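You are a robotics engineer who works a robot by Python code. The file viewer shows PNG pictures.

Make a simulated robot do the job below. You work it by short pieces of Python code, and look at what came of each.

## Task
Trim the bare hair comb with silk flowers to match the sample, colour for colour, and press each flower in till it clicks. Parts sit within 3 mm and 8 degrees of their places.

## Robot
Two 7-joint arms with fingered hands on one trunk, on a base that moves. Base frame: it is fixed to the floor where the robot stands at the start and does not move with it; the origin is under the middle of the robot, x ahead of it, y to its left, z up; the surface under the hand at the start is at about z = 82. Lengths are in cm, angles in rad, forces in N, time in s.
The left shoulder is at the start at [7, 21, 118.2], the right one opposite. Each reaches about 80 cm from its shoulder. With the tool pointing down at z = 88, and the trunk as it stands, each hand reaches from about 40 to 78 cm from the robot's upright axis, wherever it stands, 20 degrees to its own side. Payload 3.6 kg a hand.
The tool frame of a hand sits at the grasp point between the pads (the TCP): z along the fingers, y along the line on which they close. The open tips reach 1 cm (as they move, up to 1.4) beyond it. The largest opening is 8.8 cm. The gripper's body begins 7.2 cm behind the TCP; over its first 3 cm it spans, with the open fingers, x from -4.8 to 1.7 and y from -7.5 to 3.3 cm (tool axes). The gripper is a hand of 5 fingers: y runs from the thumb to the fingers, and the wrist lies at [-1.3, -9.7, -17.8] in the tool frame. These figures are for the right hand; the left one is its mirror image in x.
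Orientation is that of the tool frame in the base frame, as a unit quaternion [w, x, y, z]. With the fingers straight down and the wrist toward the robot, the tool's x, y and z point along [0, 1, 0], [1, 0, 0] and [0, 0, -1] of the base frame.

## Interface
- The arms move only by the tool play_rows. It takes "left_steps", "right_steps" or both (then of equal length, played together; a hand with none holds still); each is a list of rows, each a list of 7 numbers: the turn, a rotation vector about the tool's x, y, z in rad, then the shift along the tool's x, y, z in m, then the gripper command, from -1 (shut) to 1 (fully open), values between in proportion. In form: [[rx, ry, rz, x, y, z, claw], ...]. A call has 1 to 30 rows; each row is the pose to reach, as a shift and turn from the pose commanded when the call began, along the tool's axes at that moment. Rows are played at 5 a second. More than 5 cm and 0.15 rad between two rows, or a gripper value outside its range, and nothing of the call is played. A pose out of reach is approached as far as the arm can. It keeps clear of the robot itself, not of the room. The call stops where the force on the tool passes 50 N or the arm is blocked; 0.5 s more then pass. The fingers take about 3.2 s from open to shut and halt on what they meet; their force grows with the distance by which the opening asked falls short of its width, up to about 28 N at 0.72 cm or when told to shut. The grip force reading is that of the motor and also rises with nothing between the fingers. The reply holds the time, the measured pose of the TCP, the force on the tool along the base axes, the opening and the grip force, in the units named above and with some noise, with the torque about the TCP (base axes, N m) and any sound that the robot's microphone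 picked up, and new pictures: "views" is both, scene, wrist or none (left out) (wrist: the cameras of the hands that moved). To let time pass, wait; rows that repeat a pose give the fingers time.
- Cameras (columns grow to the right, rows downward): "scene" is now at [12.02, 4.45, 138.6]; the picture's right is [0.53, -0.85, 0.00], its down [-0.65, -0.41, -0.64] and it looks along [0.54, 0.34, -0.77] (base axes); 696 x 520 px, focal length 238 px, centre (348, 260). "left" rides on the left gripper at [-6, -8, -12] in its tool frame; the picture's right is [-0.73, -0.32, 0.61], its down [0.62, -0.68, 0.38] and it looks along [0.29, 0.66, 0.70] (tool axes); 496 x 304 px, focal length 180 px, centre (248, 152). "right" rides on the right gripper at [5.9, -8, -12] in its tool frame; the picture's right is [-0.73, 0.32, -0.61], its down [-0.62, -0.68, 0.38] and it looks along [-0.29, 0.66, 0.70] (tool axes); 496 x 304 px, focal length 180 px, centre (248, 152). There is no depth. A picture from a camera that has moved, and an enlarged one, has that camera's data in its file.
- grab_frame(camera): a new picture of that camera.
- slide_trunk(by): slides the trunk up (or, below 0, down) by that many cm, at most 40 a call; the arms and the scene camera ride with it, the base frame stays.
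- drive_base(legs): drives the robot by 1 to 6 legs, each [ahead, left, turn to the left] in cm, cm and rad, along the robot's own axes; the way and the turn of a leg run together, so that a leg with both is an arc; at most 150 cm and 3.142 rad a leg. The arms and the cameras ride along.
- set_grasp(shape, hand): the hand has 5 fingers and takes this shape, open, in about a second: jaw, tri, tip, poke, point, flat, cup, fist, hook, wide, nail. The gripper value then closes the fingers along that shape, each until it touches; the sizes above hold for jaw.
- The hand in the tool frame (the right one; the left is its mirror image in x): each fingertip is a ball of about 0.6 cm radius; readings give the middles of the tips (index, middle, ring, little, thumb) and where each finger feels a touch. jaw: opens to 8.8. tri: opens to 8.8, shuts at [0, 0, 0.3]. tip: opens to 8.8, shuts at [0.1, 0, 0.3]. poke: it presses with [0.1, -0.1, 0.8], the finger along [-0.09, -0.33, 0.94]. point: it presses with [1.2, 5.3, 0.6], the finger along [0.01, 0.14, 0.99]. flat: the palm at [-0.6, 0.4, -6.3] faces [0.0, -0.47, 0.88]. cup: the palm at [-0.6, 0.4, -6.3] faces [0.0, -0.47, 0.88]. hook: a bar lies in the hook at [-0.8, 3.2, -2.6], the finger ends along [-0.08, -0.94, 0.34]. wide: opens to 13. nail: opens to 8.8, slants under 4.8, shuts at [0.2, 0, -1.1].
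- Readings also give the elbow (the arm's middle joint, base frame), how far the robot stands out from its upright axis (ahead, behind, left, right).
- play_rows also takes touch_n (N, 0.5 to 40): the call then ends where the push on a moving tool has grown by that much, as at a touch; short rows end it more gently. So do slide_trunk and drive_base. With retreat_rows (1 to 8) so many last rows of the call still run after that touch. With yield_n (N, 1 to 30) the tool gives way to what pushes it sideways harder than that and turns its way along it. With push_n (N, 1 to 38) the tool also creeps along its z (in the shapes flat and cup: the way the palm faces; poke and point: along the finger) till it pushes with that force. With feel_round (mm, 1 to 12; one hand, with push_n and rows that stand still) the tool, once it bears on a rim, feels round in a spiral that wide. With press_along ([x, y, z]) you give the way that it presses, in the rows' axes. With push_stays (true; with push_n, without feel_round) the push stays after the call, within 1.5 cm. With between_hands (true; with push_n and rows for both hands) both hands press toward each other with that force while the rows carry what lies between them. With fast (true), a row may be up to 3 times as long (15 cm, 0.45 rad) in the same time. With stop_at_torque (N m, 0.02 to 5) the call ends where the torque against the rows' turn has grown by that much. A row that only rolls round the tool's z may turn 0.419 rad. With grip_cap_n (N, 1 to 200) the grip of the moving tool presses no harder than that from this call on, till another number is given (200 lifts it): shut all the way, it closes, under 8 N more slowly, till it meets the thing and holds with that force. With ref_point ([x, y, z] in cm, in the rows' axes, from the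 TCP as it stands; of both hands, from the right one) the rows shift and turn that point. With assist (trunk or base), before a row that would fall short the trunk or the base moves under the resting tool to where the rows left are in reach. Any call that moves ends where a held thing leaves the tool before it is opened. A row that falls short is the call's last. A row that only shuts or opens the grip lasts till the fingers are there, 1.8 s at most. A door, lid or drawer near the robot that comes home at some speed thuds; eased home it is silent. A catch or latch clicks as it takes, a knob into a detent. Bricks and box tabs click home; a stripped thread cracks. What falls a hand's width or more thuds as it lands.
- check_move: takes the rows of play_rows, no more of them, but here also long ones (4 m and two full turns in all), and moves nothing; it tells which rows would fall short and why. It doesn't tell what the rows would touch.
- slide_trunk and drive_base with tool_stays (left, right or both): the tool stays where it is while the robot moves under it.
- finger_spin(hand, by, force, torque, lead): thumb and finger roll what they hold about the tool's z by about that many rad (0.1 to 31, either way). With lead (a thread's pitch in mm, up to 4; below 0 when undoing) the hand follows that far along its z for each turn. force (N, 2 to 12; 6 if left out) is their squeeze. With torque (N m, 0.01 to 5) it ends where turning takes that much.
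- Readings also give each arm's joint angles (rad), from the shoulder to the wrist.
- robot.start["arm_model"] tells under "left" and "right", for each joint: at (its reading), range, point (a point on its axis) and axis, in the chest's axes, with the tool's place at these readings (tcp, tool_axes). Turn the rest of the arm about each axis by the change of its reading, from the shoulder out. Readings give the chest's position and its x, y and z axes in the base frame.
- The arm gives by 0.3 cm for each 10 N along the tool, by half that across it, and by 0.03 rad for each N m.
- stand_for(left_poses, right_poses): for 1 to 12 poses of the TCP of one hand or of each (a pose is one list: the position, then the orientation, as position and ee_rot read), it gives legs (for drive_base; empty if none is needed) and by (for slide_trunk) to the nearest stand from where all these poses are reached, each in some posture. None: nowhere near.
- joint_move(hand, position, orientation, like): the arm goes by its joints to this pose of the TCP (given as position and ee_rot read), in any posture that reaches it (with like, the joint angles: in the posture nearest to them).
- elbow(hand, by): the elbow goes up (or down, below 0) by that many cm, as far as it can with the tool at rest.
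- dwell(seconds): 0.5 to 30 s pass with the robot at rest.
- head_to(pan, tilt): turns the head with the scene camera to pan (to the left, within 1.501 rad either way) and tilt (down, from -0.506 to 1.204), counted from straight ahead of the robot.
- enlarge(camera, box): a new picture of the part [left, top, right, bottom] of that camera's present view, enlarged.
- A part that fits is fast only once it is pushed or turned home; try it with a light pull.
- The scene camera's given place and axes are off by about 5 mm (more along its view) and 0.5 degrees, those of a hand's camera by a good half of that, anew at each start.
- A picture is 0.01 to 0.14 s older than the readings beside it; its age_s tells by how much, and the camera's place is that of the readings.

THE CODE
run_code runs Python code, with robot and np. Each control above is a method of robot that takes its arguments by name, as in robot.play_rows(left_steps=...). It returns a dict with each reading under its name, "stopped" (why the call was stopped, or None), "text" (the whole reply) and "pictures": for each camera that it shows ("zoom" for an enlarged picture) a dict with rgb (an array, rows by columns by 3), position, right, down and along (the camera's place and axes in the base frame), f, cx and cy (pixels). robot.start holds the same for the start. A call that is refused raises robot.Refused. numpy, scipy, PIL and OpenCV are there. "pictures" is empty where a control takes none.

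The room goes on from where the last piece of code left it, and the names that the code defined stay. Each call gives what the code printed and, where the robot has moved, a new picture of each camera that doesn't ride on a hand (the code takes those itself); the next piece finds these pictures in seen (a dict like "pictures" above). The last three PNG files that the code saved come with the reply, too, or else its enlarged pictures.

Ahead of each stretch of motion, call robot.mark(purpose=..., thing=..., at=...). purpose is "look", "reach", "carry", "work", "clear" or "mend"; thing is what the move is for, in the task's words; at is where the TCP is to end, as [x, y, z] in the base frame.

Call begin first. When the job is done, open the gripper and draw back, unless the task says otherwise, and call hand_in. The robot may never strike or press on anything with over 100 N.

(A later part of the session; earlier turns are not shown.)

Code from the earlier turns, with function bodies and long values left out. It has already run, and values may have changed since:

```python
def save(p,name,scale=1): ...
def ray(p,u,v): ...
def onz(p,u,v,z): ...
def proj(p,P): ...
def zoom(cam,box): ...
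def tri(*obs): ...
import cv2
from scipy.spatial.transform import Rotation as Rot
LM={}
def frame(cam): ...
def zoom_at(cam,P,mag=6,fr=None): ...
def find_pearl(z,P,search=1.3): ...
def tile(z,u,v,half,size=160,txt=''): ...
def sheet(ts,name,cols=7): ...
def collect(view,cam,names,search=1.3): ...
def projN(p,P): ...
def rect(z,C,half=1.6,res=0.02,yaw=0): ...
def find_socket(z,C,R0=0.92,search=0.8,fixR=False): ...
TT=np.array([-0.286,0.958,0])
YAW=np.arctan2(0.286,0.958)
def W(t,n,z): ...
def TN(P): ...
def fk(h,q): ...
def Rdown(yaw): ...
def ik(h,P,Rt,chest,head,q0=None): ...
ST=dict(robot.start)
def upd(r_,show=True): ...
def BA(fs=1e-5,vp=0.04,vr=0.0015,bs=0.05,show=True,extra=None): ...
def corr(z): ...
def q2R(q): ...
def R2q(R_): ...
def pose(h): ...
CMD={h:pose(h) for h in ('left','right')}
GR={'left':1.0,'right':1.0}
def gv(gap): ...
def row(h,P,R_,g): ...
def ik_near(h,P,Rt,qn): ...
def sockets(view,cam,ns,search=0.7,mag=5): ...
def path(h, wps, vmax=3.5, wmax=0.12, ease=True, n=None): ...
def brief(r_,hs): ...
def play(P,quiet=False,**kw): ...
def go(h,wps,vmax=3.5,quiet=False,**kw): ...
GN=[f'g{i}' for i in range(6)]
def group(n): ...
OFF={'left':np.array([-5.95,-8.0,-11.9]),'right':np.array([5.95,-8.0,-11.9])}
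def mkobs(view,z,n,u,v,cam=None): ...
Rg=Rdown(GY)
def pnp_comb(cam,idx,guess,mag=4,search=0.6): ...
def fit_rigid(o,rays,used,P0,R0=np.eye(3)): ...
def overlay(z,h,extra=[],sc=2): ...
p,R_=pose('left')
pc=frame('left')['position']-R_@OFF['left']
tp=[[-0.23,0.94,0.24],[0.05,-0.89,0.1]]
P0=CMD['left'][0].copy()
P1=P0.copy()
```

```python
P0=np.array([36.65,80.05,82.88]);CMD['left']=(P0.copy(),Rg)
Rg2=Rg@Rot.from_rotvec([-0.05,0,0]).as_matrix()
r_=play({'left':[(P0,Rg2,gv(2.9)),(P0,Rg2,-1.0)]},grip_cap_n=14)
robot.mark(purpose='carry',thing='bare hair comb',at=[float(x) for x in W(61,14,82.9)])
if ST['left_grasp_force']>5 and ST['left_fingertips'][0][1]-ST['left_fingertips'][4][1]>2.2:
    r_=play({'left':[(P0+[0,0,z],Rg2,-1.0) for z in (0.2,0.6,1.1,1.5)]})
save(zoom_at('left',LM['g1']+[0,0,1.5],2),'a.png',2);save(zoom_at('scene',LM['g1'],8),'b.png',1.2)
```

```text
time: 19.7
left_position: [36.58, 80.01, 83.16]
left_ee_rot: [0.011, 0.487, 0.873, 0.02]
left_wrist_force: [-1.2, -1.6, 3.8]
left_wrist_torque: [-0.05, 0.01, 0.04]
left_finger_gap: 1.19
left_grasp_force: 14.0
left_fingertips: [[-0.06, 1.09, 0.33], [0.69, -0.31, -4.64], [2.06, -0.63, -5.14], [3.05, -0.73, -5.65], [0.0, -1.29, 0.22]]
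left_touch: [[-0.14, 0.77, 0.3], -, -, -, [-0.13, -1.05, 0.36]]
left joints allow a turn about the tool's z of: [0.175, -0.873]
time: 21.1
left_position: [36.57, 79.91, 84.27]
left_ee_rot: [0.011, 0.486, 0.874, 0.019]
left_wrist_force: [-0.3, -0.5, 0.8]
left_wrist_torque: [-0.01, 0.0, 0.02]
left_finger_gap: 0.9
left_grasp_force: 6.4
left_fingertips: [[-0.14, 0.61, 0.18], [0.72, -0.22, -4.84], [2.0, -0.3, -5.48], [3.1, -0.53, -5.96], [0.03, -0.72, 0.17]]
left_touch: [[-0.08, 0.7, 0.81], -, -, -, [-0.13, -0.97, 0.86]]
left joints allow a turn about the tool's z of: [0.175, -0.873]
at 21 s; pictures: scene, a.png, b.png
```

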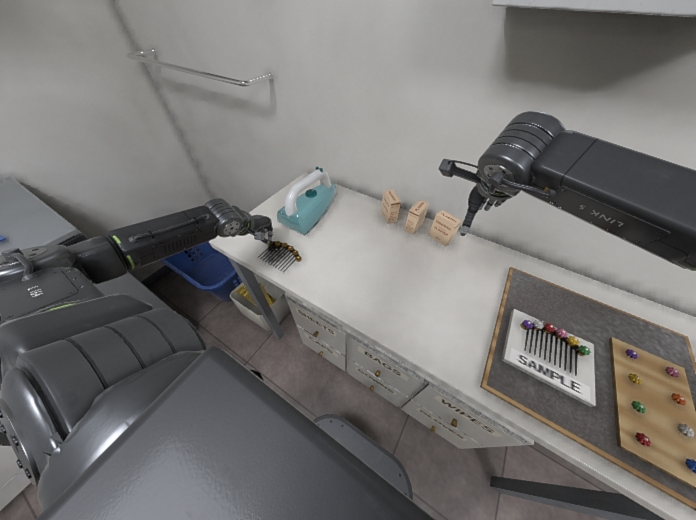

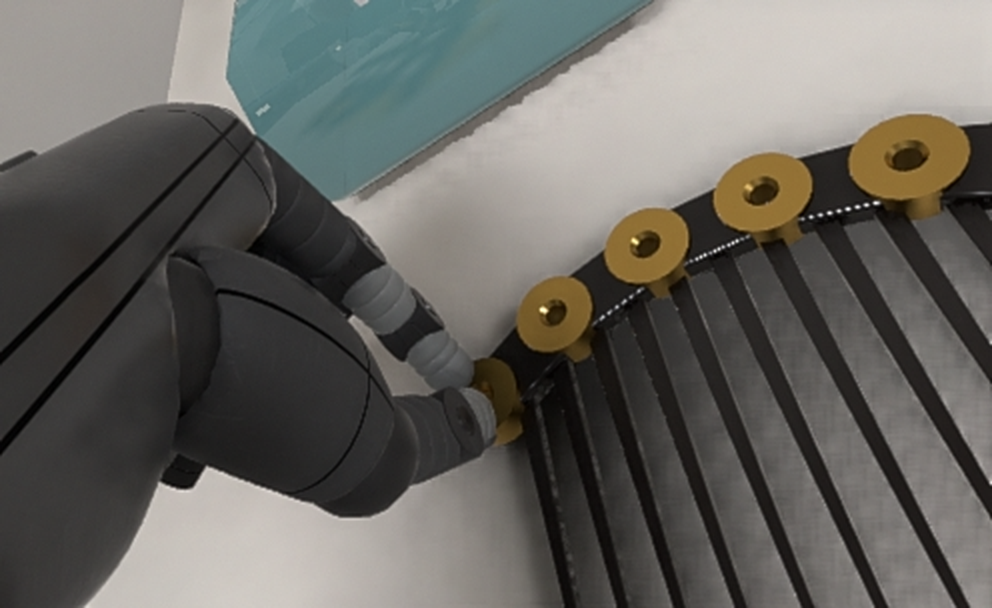

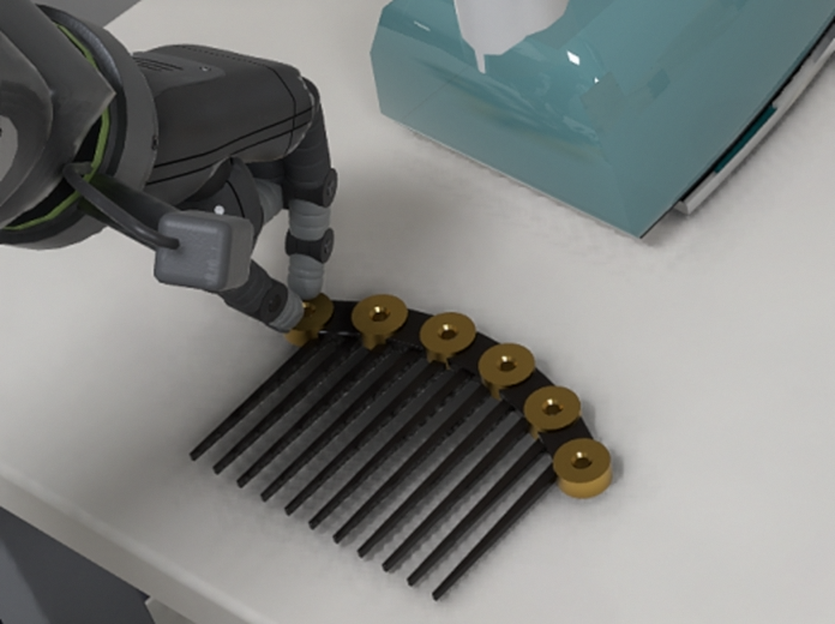

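```python
robot.mark(purpose='mend',thing='bare hair comb',at=[39.8,76.0,84.8])
r_=play({'left':[(P0+[0,0,z],Rg2,-1.0) for z in (1.2,0.95,0.8)]+[(P0+[0,0,0.8],Rg2,gv(3.0))]},quiet=True)
r_=go('left',[(P0+[0.3,-0.3,1.9],Rg2,gv(3.0)),([39.8,76.0,84.8],Rdown(0.30),gv(3.0))],vmax=1.5,quiet=True)
upd(robot.set_grasp(shape='nail',hand='left'),False);GR['left']=1.0;brief(ST,['left'])
fl=frame('left');fl['cam']='left';save(fl,'a.png',2);zs_=zoom_at('scene',LM['g2'],7);save(zs_,'b.png',1.2)
```

```text
time: 25.5
left_position: [39.79, 75.95, 84.77]
left_ee_rot: [-0.001, 0.595, 0.804, -0.001]
left_wrist_force: [0.0, -0.3, -0.3]
left_wrist_torque: [-0.02, 0.04, -0.03]
left_finger_gap: 8.4
left_grasp_force: 0.0
left_fingertips: [[-0.01, 4.57, 0.31], [0.8, -0.31, -3.89], [2.16, -0.63, -4.64], [2.93, -0.68, -5.23], [0.01, -4.99, 0.05]]
at 25 s; pictures: scene, a.png, b.png
```

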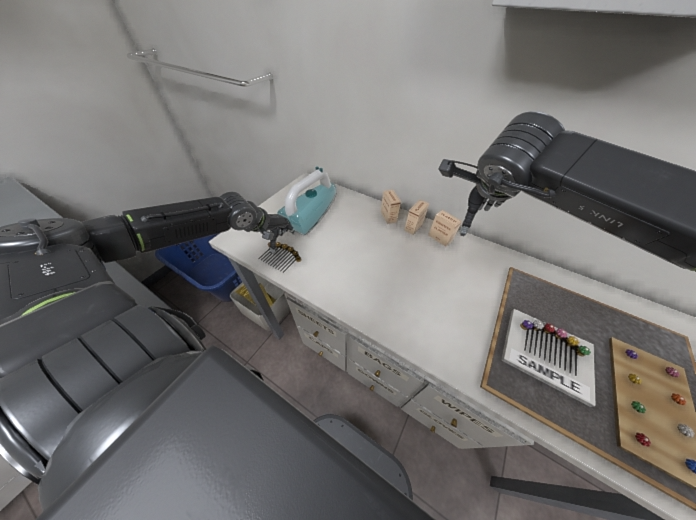

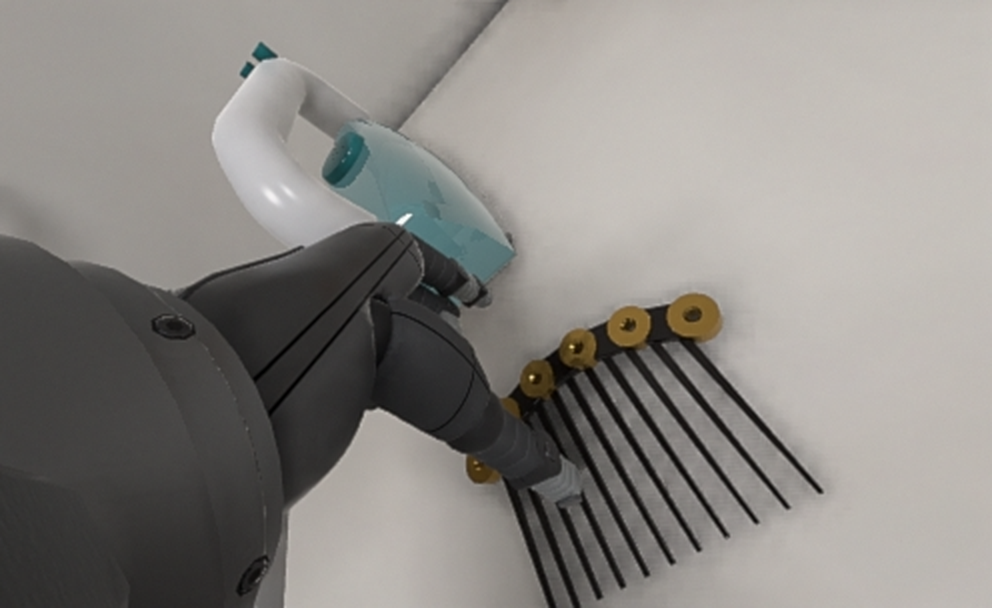

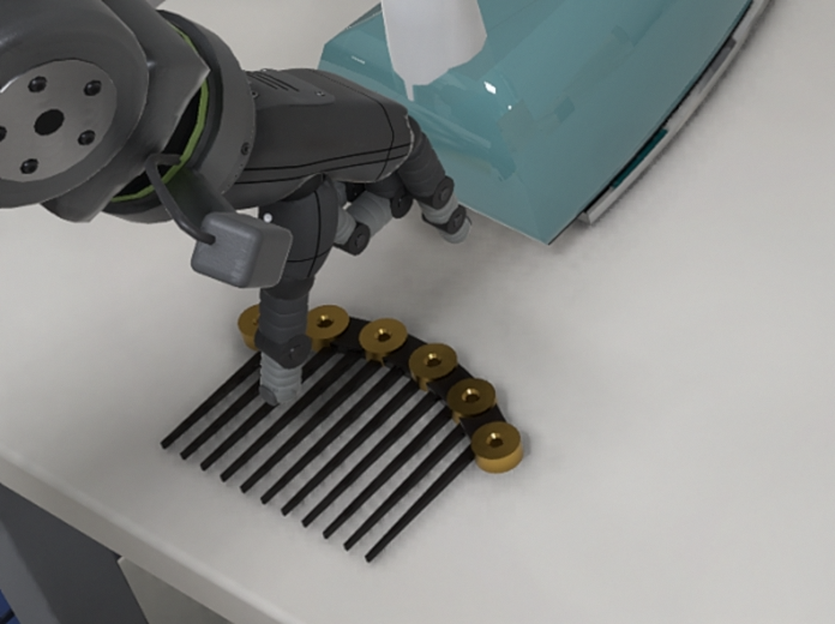

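```python
HZ=82.72
BA(vp=0.07,show=False,extra=lambda L_:[(L_['g0'][2]-HZ)/0.05])
Gs=np.array([LM[g] for g in GN]);CM=Gs-Gs[0];CM[:,2]=0
gs=[onz(corr(zs_),u/1.2,v/1.2,HZ) for u,v in [(262,324),(325,322),(383,335),(433,361),(471,396),(496,440)]]
o,rays,used,ts=pnp_comb('left',range(2,6),gs);Kp,rv,e=fit_rigid(o,rays,used,gs[0]);print(Kp,rv,e)
dv=Kp[0]-Kp[5];CY=np.arctan2(dv[1],dv[0])-np.pi/2;print(CY)
Rg=Rdown(CY);G=np.array([*Kp[2][:2],0])
robot.mark(purpose='reach',thing='bare hair comb',at=[float(G[0]),float(G[1]),82.0])
r_=play({'left':[(G+[0,0,84.2],Rg,gv(6)),(G+[0,0,84.0],Rg,gv(3.0)),(G+[0,0,84.0],Rg,gv(3.0))]})
save(overlay(zoom_at('left',Kp[2]+[0,0,1],3),'left'),'a.png');save(overlay(zoom_at('scene',Kp[2]+[0,0,1],12),'left',sc=1.3),'b.png')
```

```text
cost 21.8 nobs 81 rms cm 0.0053 base [-0.002 -0.009  0.   ]
scene [ 0.308 -0.405  0.512] [-0.214  0.524 -0.119] 0.0 sd [0.179 0.177 0.172]
left [-0.135  0.163 -0.242] [-0.021 -0.127  0.074] -0.0 sd [0.157 0.158 0.126]
right [ 0.129  0.072 -0.096] [0.081 0.038 0.237] -0.0 sd [0.177 0.182 0.176]
2 [39.801 75.705 82.72 ] 0.891 74
3 [40.511 73.398 82.72 ] 0.891 77
4 [40.614 70.987 82.72 ] 0.89 85
5 [40.098 68.634 82.72 ] 0.887 88
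[[36.799 79.5   82.607]
 [38.561 77.832 82.608]
 [39.848 75.766 82.61 ]
 [40.564 73.442 82.611]
 [40.664 71.01  82.612]
 [40.146 68.64  82.613]] [ -0.025  -0.022 -12.77 ] 0.0011894420985640863
0.29900293404982436
time: 26.6
left_position: [40.03, 75.73, 83.95]
left_ee_rot: [-0.001, 0.595, 0.804, -0.001]
left_wrist_force: [-0.6, 0.5, 0.0]
left_wrist_torque: [-0.05, -0.01, -0.01]
left_finger_gap: 4.13
left_grasp_force: 0.6
left_fingertips: [[-0.11, 2.25, -1.17], [0.8, -0.31, -3.89], [2.16, -0.63, -4.64], [2.93, -0.68, -5.23], [0.05, -3.13, -0.8]]
left joints allow a turn about the tool's z of: [1.222, -1.047]
at 27 s; pictures: scene, a.png, b.png
```

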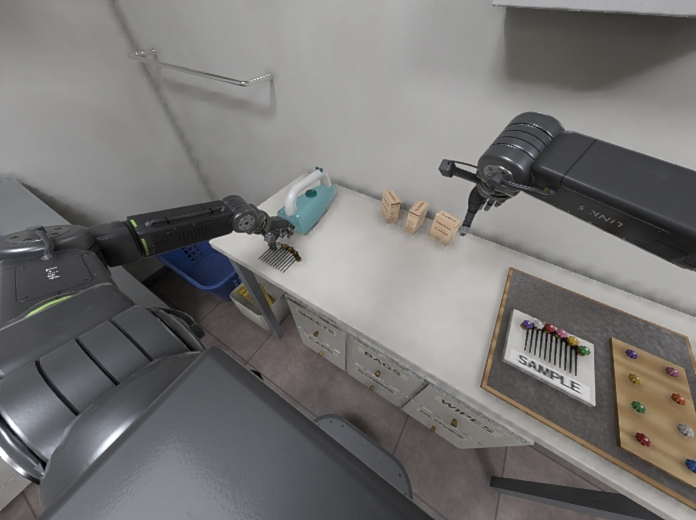

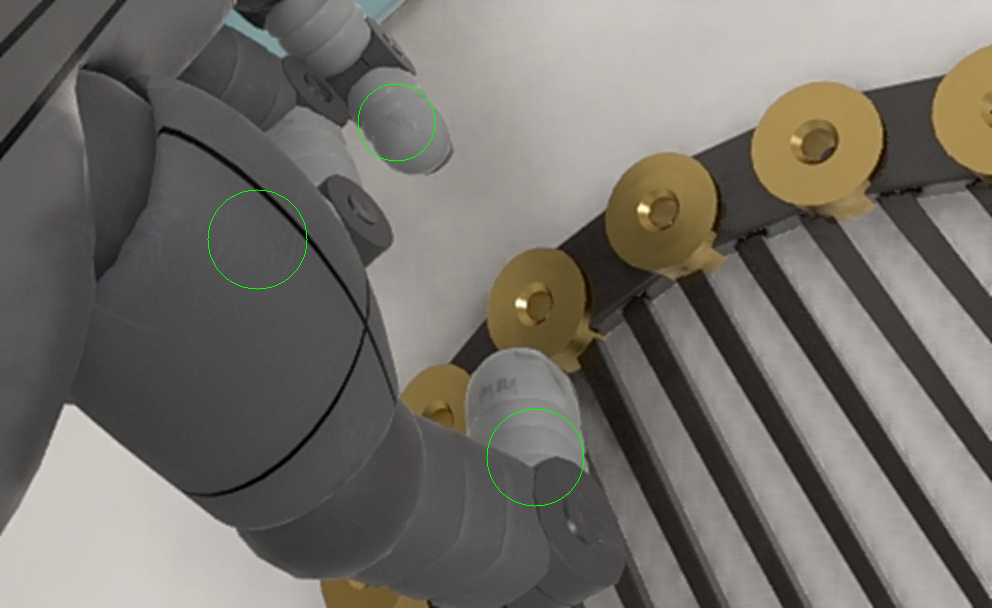

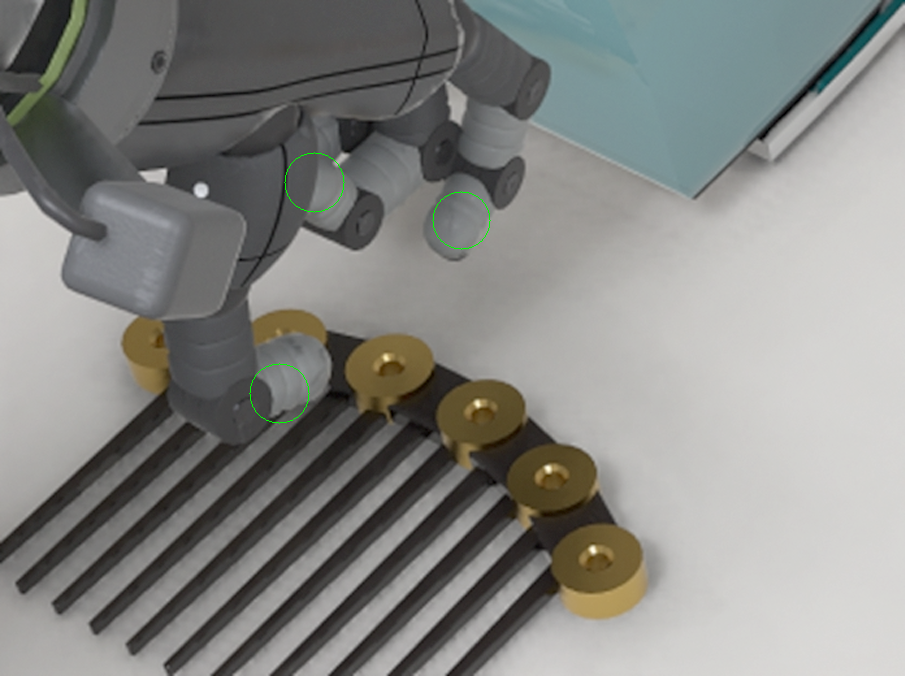

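```python
za=corr(zoom_at('left',Kp[2]+[0,0,1],3));zb=corr(zoom_at('scene',Kp[2]+[0,0,1],12))
pc=frame('left')['position']-Rg@OFF['left'];print(pc)
for a,b in [((515,356),(320,347)),((432,166),(452,253)),((533,304),(389,367))]:
    P,e=tri((za,a[0]/2,a[1]/2),(zb,b[0]/1.3,b[1]/1.3));print(Rg.T@(P-pc),e)
    o,d=ray(za,a[0]/2,a[1]/2);o=Rg.T@(o-pc);d=Rg.T@d;print('  x=0:',o-d*o[0]/d[0])
save(za,'a.png',2);save(zoom_at('scene',Kp[2]+[0,0,1.5],20),'b.png',1.3)
```

```text
[40.082 75.803 84.05 ]
[-0.793 -2.525 -1.9  ] [0.011 0.011]
  x=0: [ 0.    -1.613 -0.295]
[ 0.087  1.951 -0.182] [0.003 0.003]
  x=0: [-0.     1.801 -0.362]
[ 0.045 -0.386  1.06 ] [0.043 0.043]
  x=0: [ 0.    -0.408  0.94 ]
at 27 s; pictures: a.png, b.png
```

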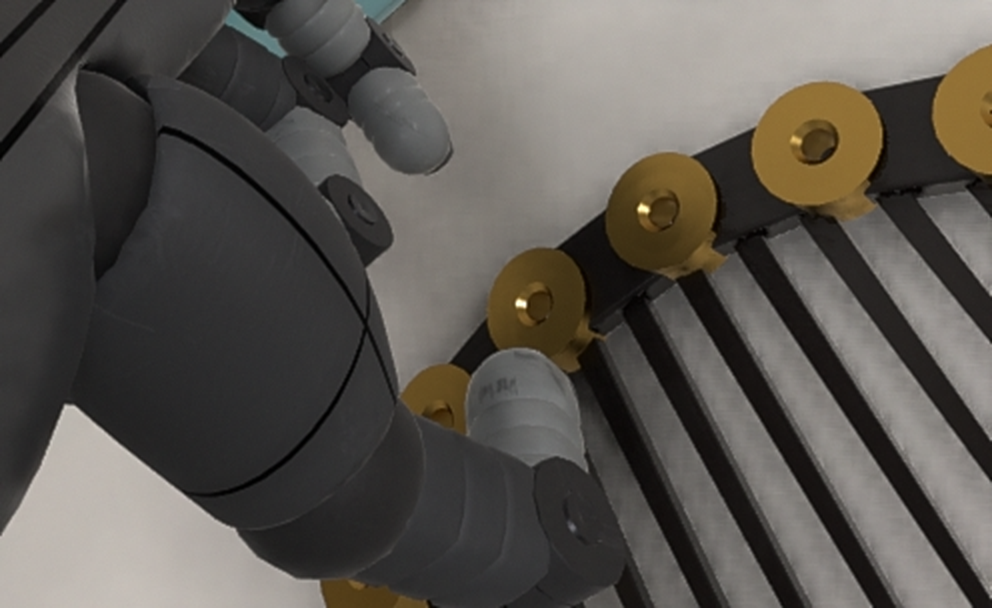

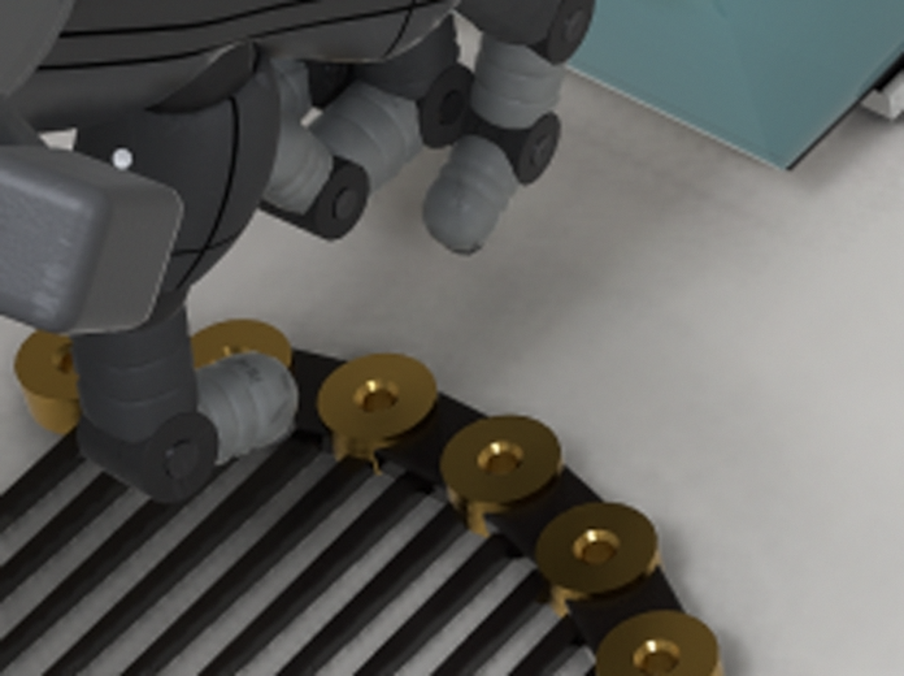

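```python
Rg2=Rg@Rot.from_rotvec([0.09,0,0]).as_matrix()
G2=G-0.12*Rg[:,1]
r_=play({'left':[(G2+[0,0,z],Rg2,gv(3.0)) for z in (83.5,82.9,82.5,82.4)]})
r_=play({'left':[(G2+[0,0,82.4],Rg2,gv(3.0))]*5},push_n=3)
save(overlay(zoom_at('left',Kp[2],4),'left'),'a.png');save(zoom_at('scene',Kp[2]+[0,0,0.5],16),'b.png',1.3)
```

```text
time: 28.1
left_position: [39.77, 75.48, 82.48]
left_ee_rot: [-0.027, 0.594, 0.803, -0.037]
left_wrist_force: [-0.5, -0.8, -0.7]
left_wrist_torque: [-0.02, 0.02, 0.01]
left_finger_gap: 3.0
left_grasp_force: 0.0
left_fingertips: [[-0.11, 2.16, -1.08], [0.84, -0.27, -3.97], [2.16, -0.63, -4.64], [3.15, -0.66, -5.15], [-0.1, -2.19, -1.29]]
left joints allow a turn about the tool's z of: [1.222, -0.873]
time: 29.4
left_position: [39.72, 75.63, 81.77]
left_ee_rot: [-0.026, 0.594, 0.803, -0.036]
left_wrist_force: [0.9, -1.0, -0.8]
left_mean force: [0.17, 0.13, 0.05]
left_wrist_torque: [0.04, 0.02, 0.03]
left_finger_gap: 3.0
left_grasp_force: 0.0
left_fingertips: [[-0.11, 2.16, -1.08], [0.84, -0.27, -3.97], [2.16, -0.63, -4.64], [3.15, -0.66, -5.15], [-0.1, -2.19, -1.29]]
left joints allow a turn about the tool's z of: [1.222, -0.873]
at 29 s; pictures: scene, a.png, b.png
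```

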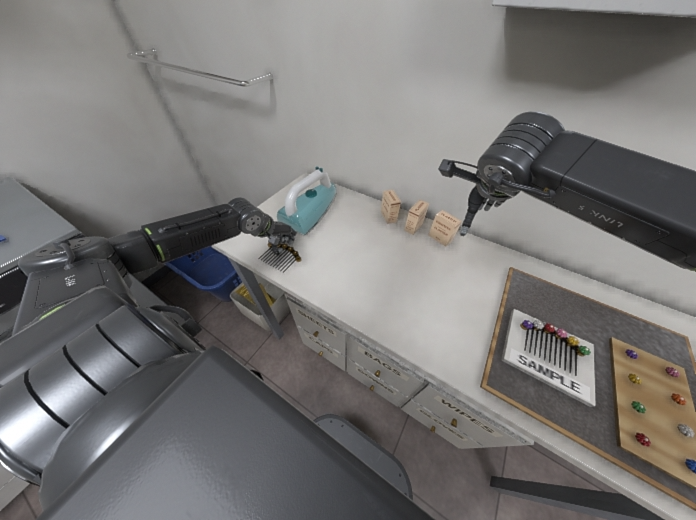

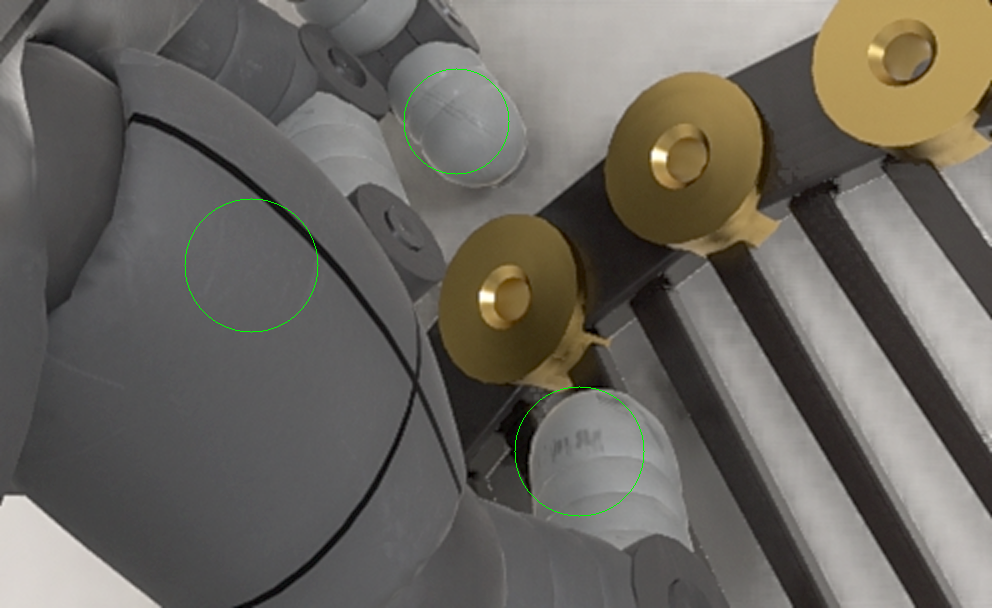

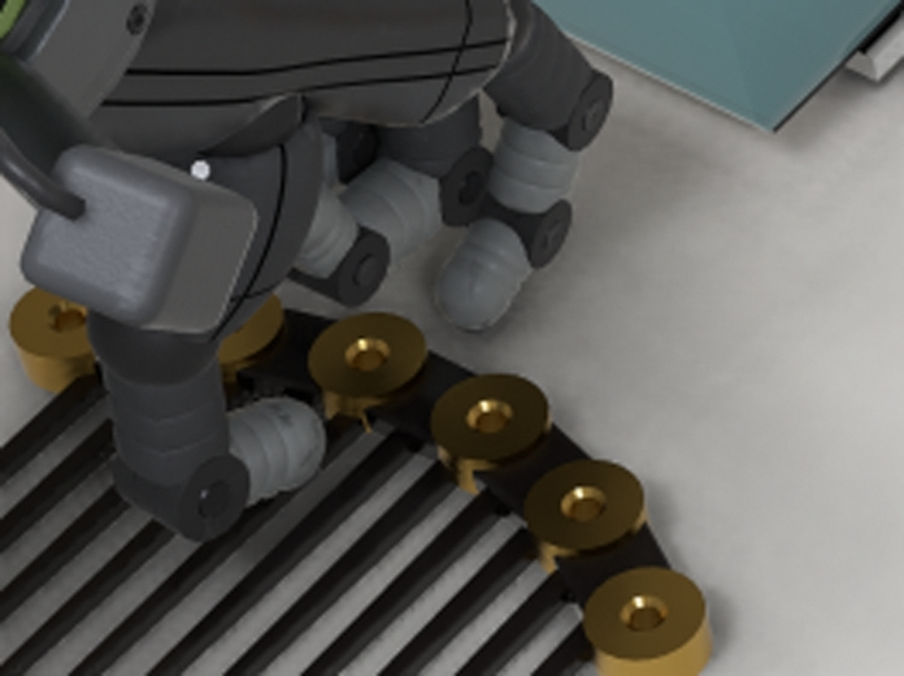

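```python
r_=play({'left':[(*CMD['left'],gv(3.0))]*5},push_n=3)
if ST['left_wrist_force'][2]>1.5:
    r_=play({'left':[(*CMD['left'],-1.0)]*4},push_n=3,grip_cap_n=6)
save(overlay(zoom_at('left',Kp[2],4),'left'),'a.png');save(zoom_at('scene',Kp[2]+[0,0,0.5],16),'b.png',1.3)
```

```text
time: 30.6
left_position: [39.7, 75.71, 81.72]
left_ee_rot: [-0.026, 0.593, 0.804, -0.036]
left_wrist_force: [0.4, -0.1, 3.2]
left_mean force: [0.12, 0.41, 1.98]
left_wrist_torque: [-0.01, -0.07, 0.01]
left_finger_gap: 3.07
left_grasp_force: 0.0
left_fingertips: [[-0.13, 2.18, -1.06], [0.84, -0.27, -3.97], [2.16, -0.63, -4.64], [3.15, -0.66, -5.15], [-0.1, -2.19, -1.29]]
left_touch: [[-0.39, 1.69, -0.46], -, -, -, -]
left joints allow a turn about the tool's z of: [1.222, -0.873]
time: 34.1
left_position: [39.68, 75.66, 81.71]
left_ee_rot: [-0.027, 0.594, 0.804, -0.036]
left_wrist_force: [0.6, -0.2, 4.0]
left_mean force: [0.29, 0.21, 1.79]
left_wrist_torque: [-0.01, 0.05, -0.01]
left_finger_gap: 1.48
left_grasp_force: 6.1
left_fingertips: [[-0.19, 1.39, -1.07], [0.81, -0.36, -4.53], [2.17, -0.44, -5.17], [3.08, -0.63, -5.7], [-0.25, -1.08, -1.21]]
left_touch: [[-0.04, 1.0, -0.66], -, -, -, [0.06, -0.66, -0.65]]
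left joints allow a turn about the tool's z of: [1.222, -0.873]
at 34 s; pictures: scene, a.png, b.png
```

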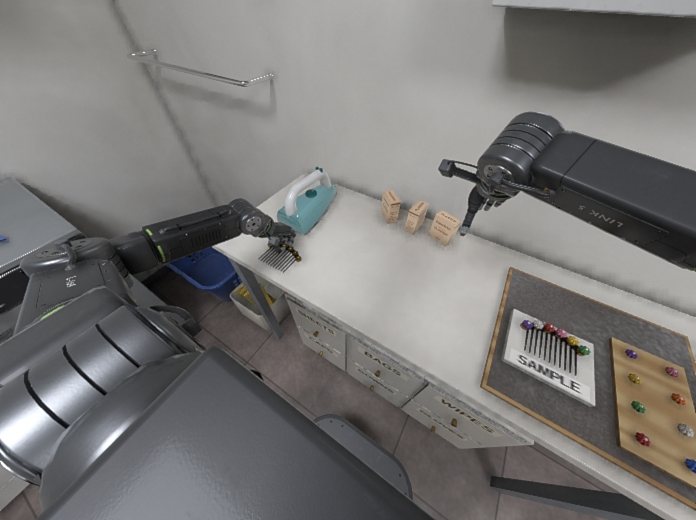

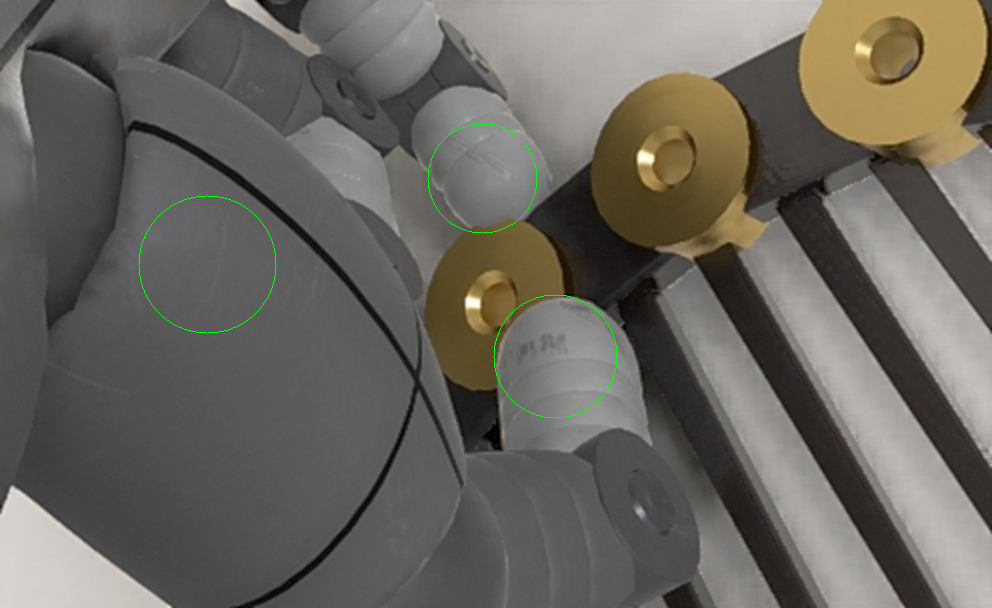

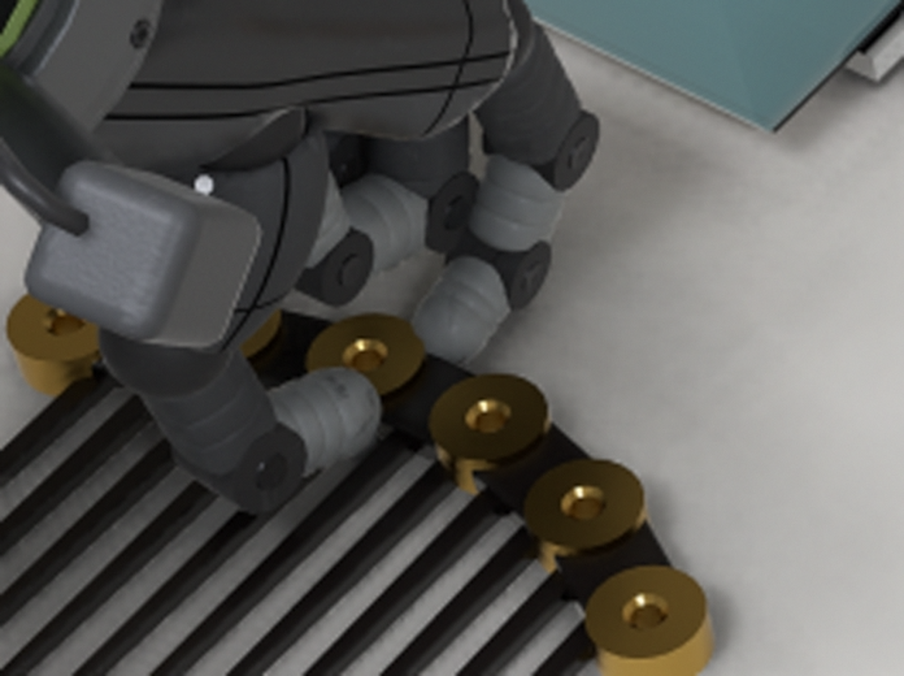

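```python
robot.mark(purpose='carry',thing='bare hair comb',at=[float(x) for x in W(57,16,81.8)])
Pg,Rg2=CMD['left'];Pg=Pg.copy()
r_=play({'left':[(Pg+[0,0,z],Rg2,-1.0) for z in (0.3,0.9,1.7,2.4)]})
save(zoom_at('left',Kp[3]+[0,0,2],1.8),'a.png',2);save(zoom_at('scene',Kp[2]+[-1,0,1.5],8),'b.png',1.3)
```

```text
time: 35.4
left_position: [39.67, 75.55, 83.85]
left_ee_rot: [-0.027, 0.594, 0.804, -0.038]
left_wrist_force: [0.7, 0.0, 0.7]
left_wrist_torque: [0.03, 0.0, 0.0]
left_finger_gap: 1.26
left_grasp_force: 3.3
left_fingertips: [[-0.17, 1.28, -1.04], [0.81, -0.36, -4.53], [2.09, -0.4, -5.18], [2.99, -0.64, -5.68], [-0.25, -1.08, -1.21]]
left_touch: [[0.1, 0.83, -0.58], -, -, -, [0.21, -0.58, -0.6]]
left joints allow a turn about the tool's z of: [1.047, -0.873]
at 35 s; pictures: scene, a.png, b.png
```

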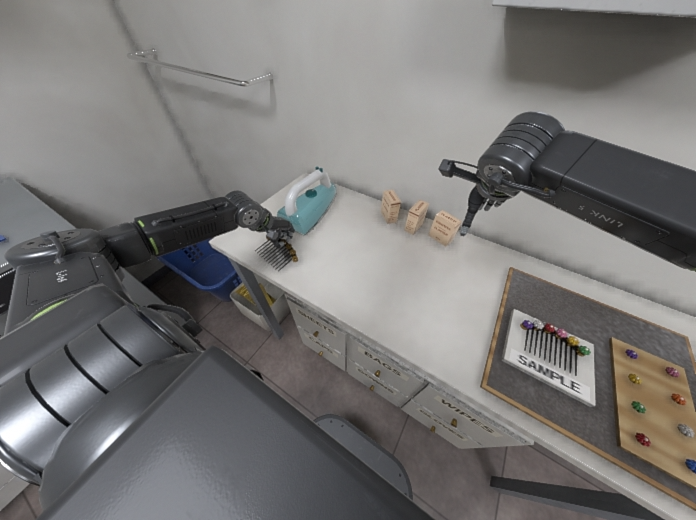

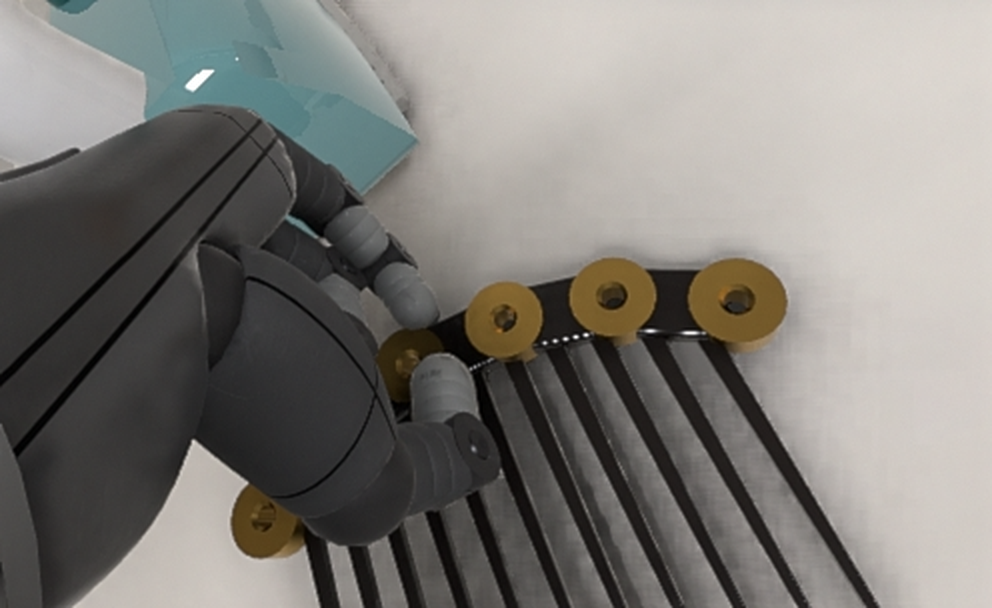

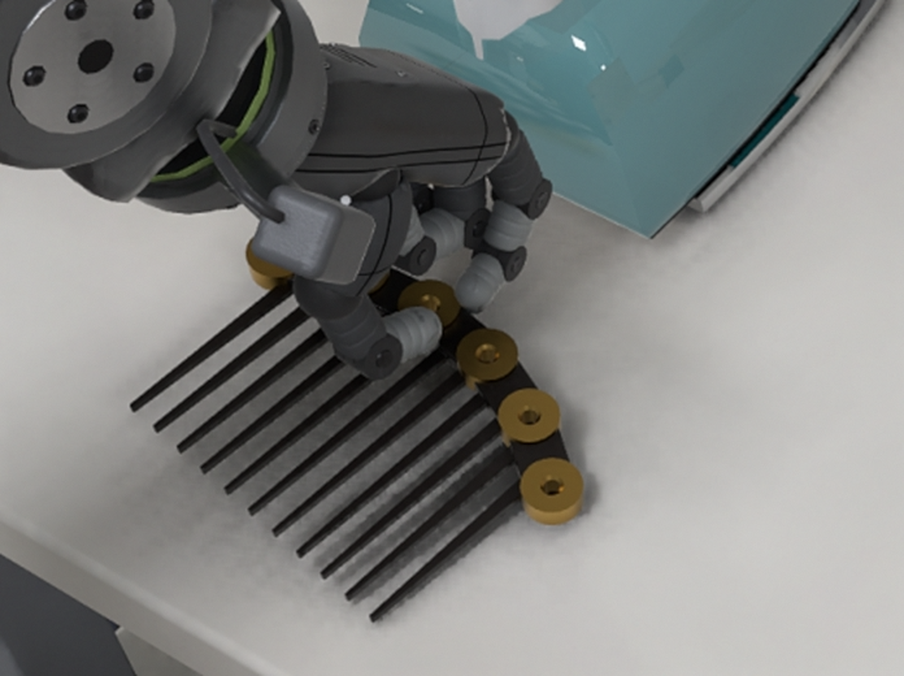

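```python
RY=YAW-0.09;Rr_=Rdown(RY)
Pend=W(58,16,Pg[2]+0.35);Rend=Rot.from_rotvec([0,0,0.13]).as_matrix()@Rg2
low=[(Pg+[0,0,1.6],Rg2,-1.0),(Pg+[0,0,0.8]-0.1*TT,Rg2,-1.0)]
keep=CMD['left'];CMD['left']=(Pg+[0,0,0.4]-0.1*TT,Rg2);pl=low+path('left',[(Pend,Rend,-1.0)],n=22);CMD['left']=keep
pr=path('right',[(LM['f_purple']+[0,0,9],Rr_,1.0)],n=17);pr=pr+[pr[-1]]*(len(pl)-len(pr))
c=robot.check_move(left_steps=[row('left',*w) for w in pl],right_steps=[row('right',*w) for w in pr]);print(c['text'])
if 'every row is in reach' in c['text']:
    robot.mark(purpose='carry',thing='bare hair comb',at=[float(x) for x in Pend])
    r_=play({'left':pl,'right':pr});print(ST['left_joint angles'],ST['right_joint angles'])
    save(zoom_at('left',Pend,1.5),'a.png',2);save(zoom_at('right',LM['f_yellow'],1.5),'b.png',2)
```

```text
every row is in reach
left fingertips at the last pose, as now bent (base frame): [[58.6, 31.8, 82.8], [57.0, 32.2, 86.5], [56.3, 33.3, 87.1], [55.9, 34.1, 87.6], [56.4, 30.8, 83.2]]
right fingertips at the last pose, as now bent (base frame): [[84.6, -3.3, 93.9], [85.0, -4.6, 93.8], [85.3, -6.0, 94.1], [85.3, -7.3, 95.7], [75.0, -5.8, 94.0]]
time: 38.0
left_position: [46.12, 58.88, 82.05]
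left_ee_rot: [-0.026, 0.573, 0.818, -0.036]
left_wrist_force: [0.3, 0.5, -0.4]
left_wrist_torque: [-0.01, -0.03, 0.0]
left_finger_gap: 0.27
left_grasp_force: 0.0
left_fingertips: [[-0.45, 0.61, -1.21], [0.72, -0.33, -4.65], [2.1, -0.46, -5.3], [3.1, -0.46, -5.78], [-0.21, -0.37, -1.42]]
right_position: [74.36, 10.12, 98.6]
right_ee_rot: [-0.001, 0.619, 0.785, 0.001]
right_wrist_force: [-0.1, -0.4, 0.0]
right_wrist_torque: [0.03, 0.01, -0.02]
right_finger_gap: 8.77
right_grasp_force: 0.1
right_fingertips: [[0.45, 4.95, 0.22], [-0.96, 4.96, 0.31], [-2.36, 5.02, 0.05], [-3.54, 4.87, -1.6], [0.0, -4.98, 0.04]]
left joints allow a turn about the tool's z of: [2.443, -0.349]
right joints allow a turn about the tool's z of: [1.396, -0.524]
stopped in row 11 (left hand): the held thing left the tool; the commanded pose is now the measured one
[0.192, 0.941, -0.426, 1.983, 0.592, -1.216, 0.686] [1.826, 0.89, -1.969, 1.71, -2.009, 0.96, -2.073]
Traceback (most recent call last):
  File "code34", line 11, in <module>
    save(zoom_at('left',Pend,1.5),'a.png',2);save(zoom_at('right',LM['f_yellow'],1.5),'b.png',2)
    ~~~~^^^^^^^^^^^^^^^^^^^^^^^^^^^^^^^^^^^^
  File "code1", line 5, in save
    im=Image.fromarray(p['rgb'] if isinstance(p,dict) else p)
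AttributeError: 'NoneType' object has no attribute '__array_interface__'
at 38 s; pictures: scene
```

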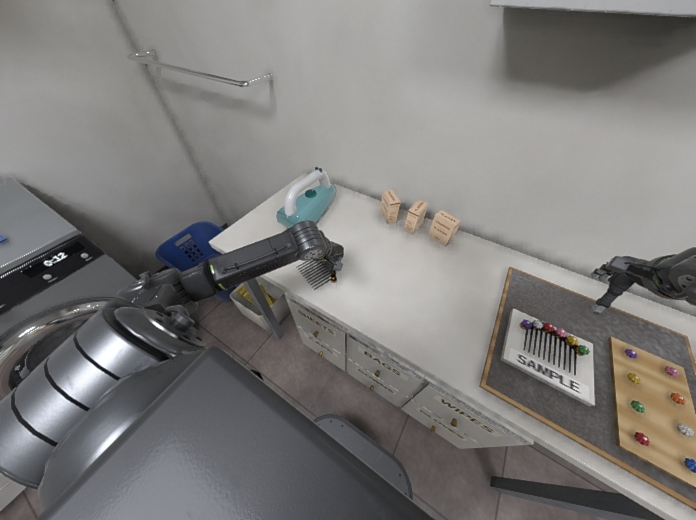

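```python
fl=frame('left');fl['cam']='left';save(fl,'a.png',2);zs_=zoom_at('scene',pose('left')[0]+[-2,0,0],6);save(zs_,'b.png',1.3)
print(TN(pose('left')[0]))
```

```text
[87.442 13.188 82.05 ]
at 38 s; pictures: a.png, b.png
```

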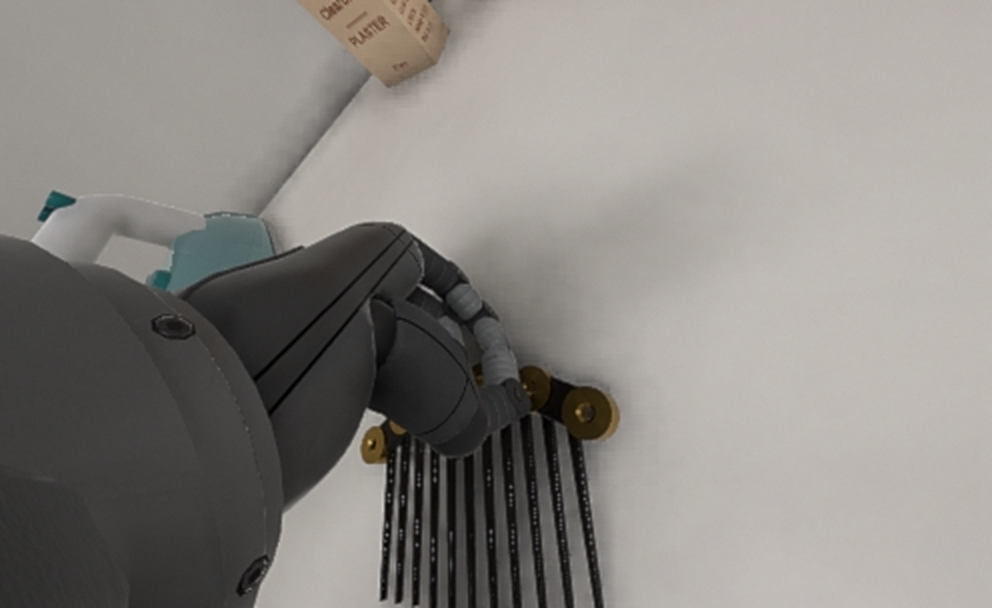

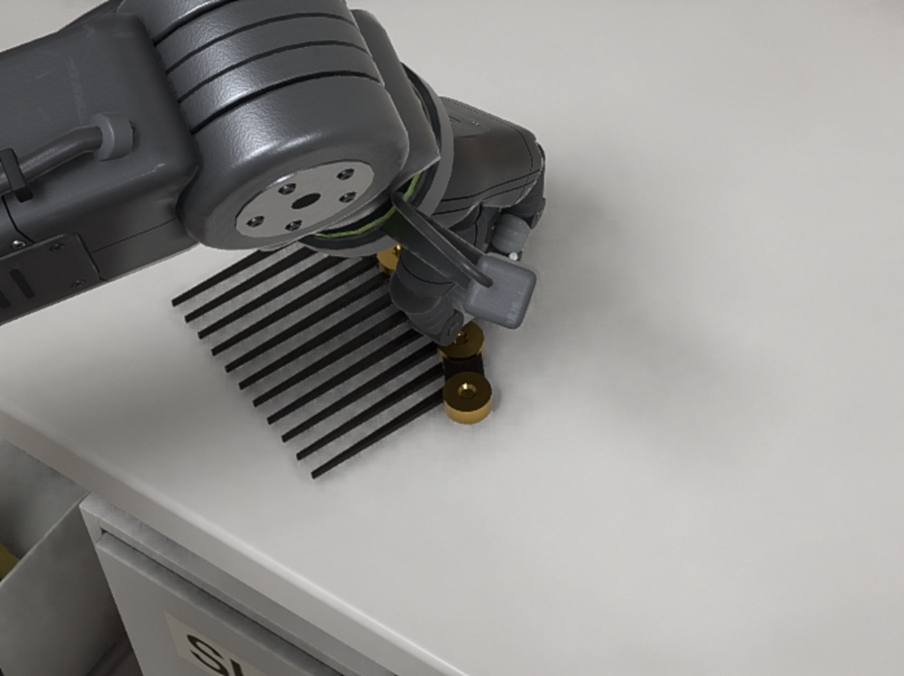

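```python
flc=corr(fl);zc=corr(zs_)
k5=onz(flc,587/2,412/2,HZ);z=corr(zoom_at('left',k5,4));k5,R_,inl,t=find_socket(z,k5,0.9,0.5);print(k5,R_,inl,onz(zc,467/1.3,390/1.3,HZ))
k0=onz(flc,373/2,444/2,HZ);dv=k0-k5;CY=np.arctan2(dv[1],dv[0])-np.pi/2;print(np.linalg.norm(dv),CY)
dv=onz(zc,174/1.3,301/1.3,82.2)-onz(zc,314/1.3,473/1.3,82.2);print(np.arctan2(dv[1],dv[0])-np.pi/2)
k5=(k5+onz(zc,467/1.3,390/1.3,HZ))/2
Rg=Rdown(CY+0.08)@Rot.from_rotvec([-0.02,0,0]).as_matrix();G=np.array([*k5[:2],0])+0.12*Rg[:,0];G[2]=0
robot.mark(purpose='mend',thing='bare hair comb',at=[float(G[0]),float(G[1]),81.6])
p,R_=CMD['left']
r_=go('left',[(p+[0,0,1.3],R_,gv(1.0)),(G+[0,0,83.5],Rg,gv(3.0)),(G+[0,0,83.0],Rg,gv(3.0))],vmax=0.8)
save(overlay(zoom_at('left',k5+[0,0,0.7],3.5),'left'),'a.png');save(zoom_at('scene',k5+[0,0,0.5],9),'b.png',1.3)
```

```text
[43.547 55.537 82.72 ] 0.8930001860173711 82 [43.521 55.8   82.72 ]
11.294677465479497 -0.06117562645249652
-0.05918819204060055
time: 41.1
left_position: [43.6, 55.82, 83.0]
left_ee_rot: [0.007, 0.701, 0.713, 0.007]
left_wrist_force: [0.4, 0.8, -0.1]
left_wrist_torque: [0.01, 0.0, 0.02]
left_finger_gap: 2.84
left_grasp_force: 0.0
left_fingertips: [[0.0, 2.06, -1.02], [0.61, -0.28, -4.05], [2.08, -0.65, -4.57], [3.02, -0.78, -5.22], [-0.11, -2.1, -1.26]]
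left joints allow a turn about the tool's z of: [3.491, -0.524]
at 41 s; pictures: scene, a.png, b.png
```

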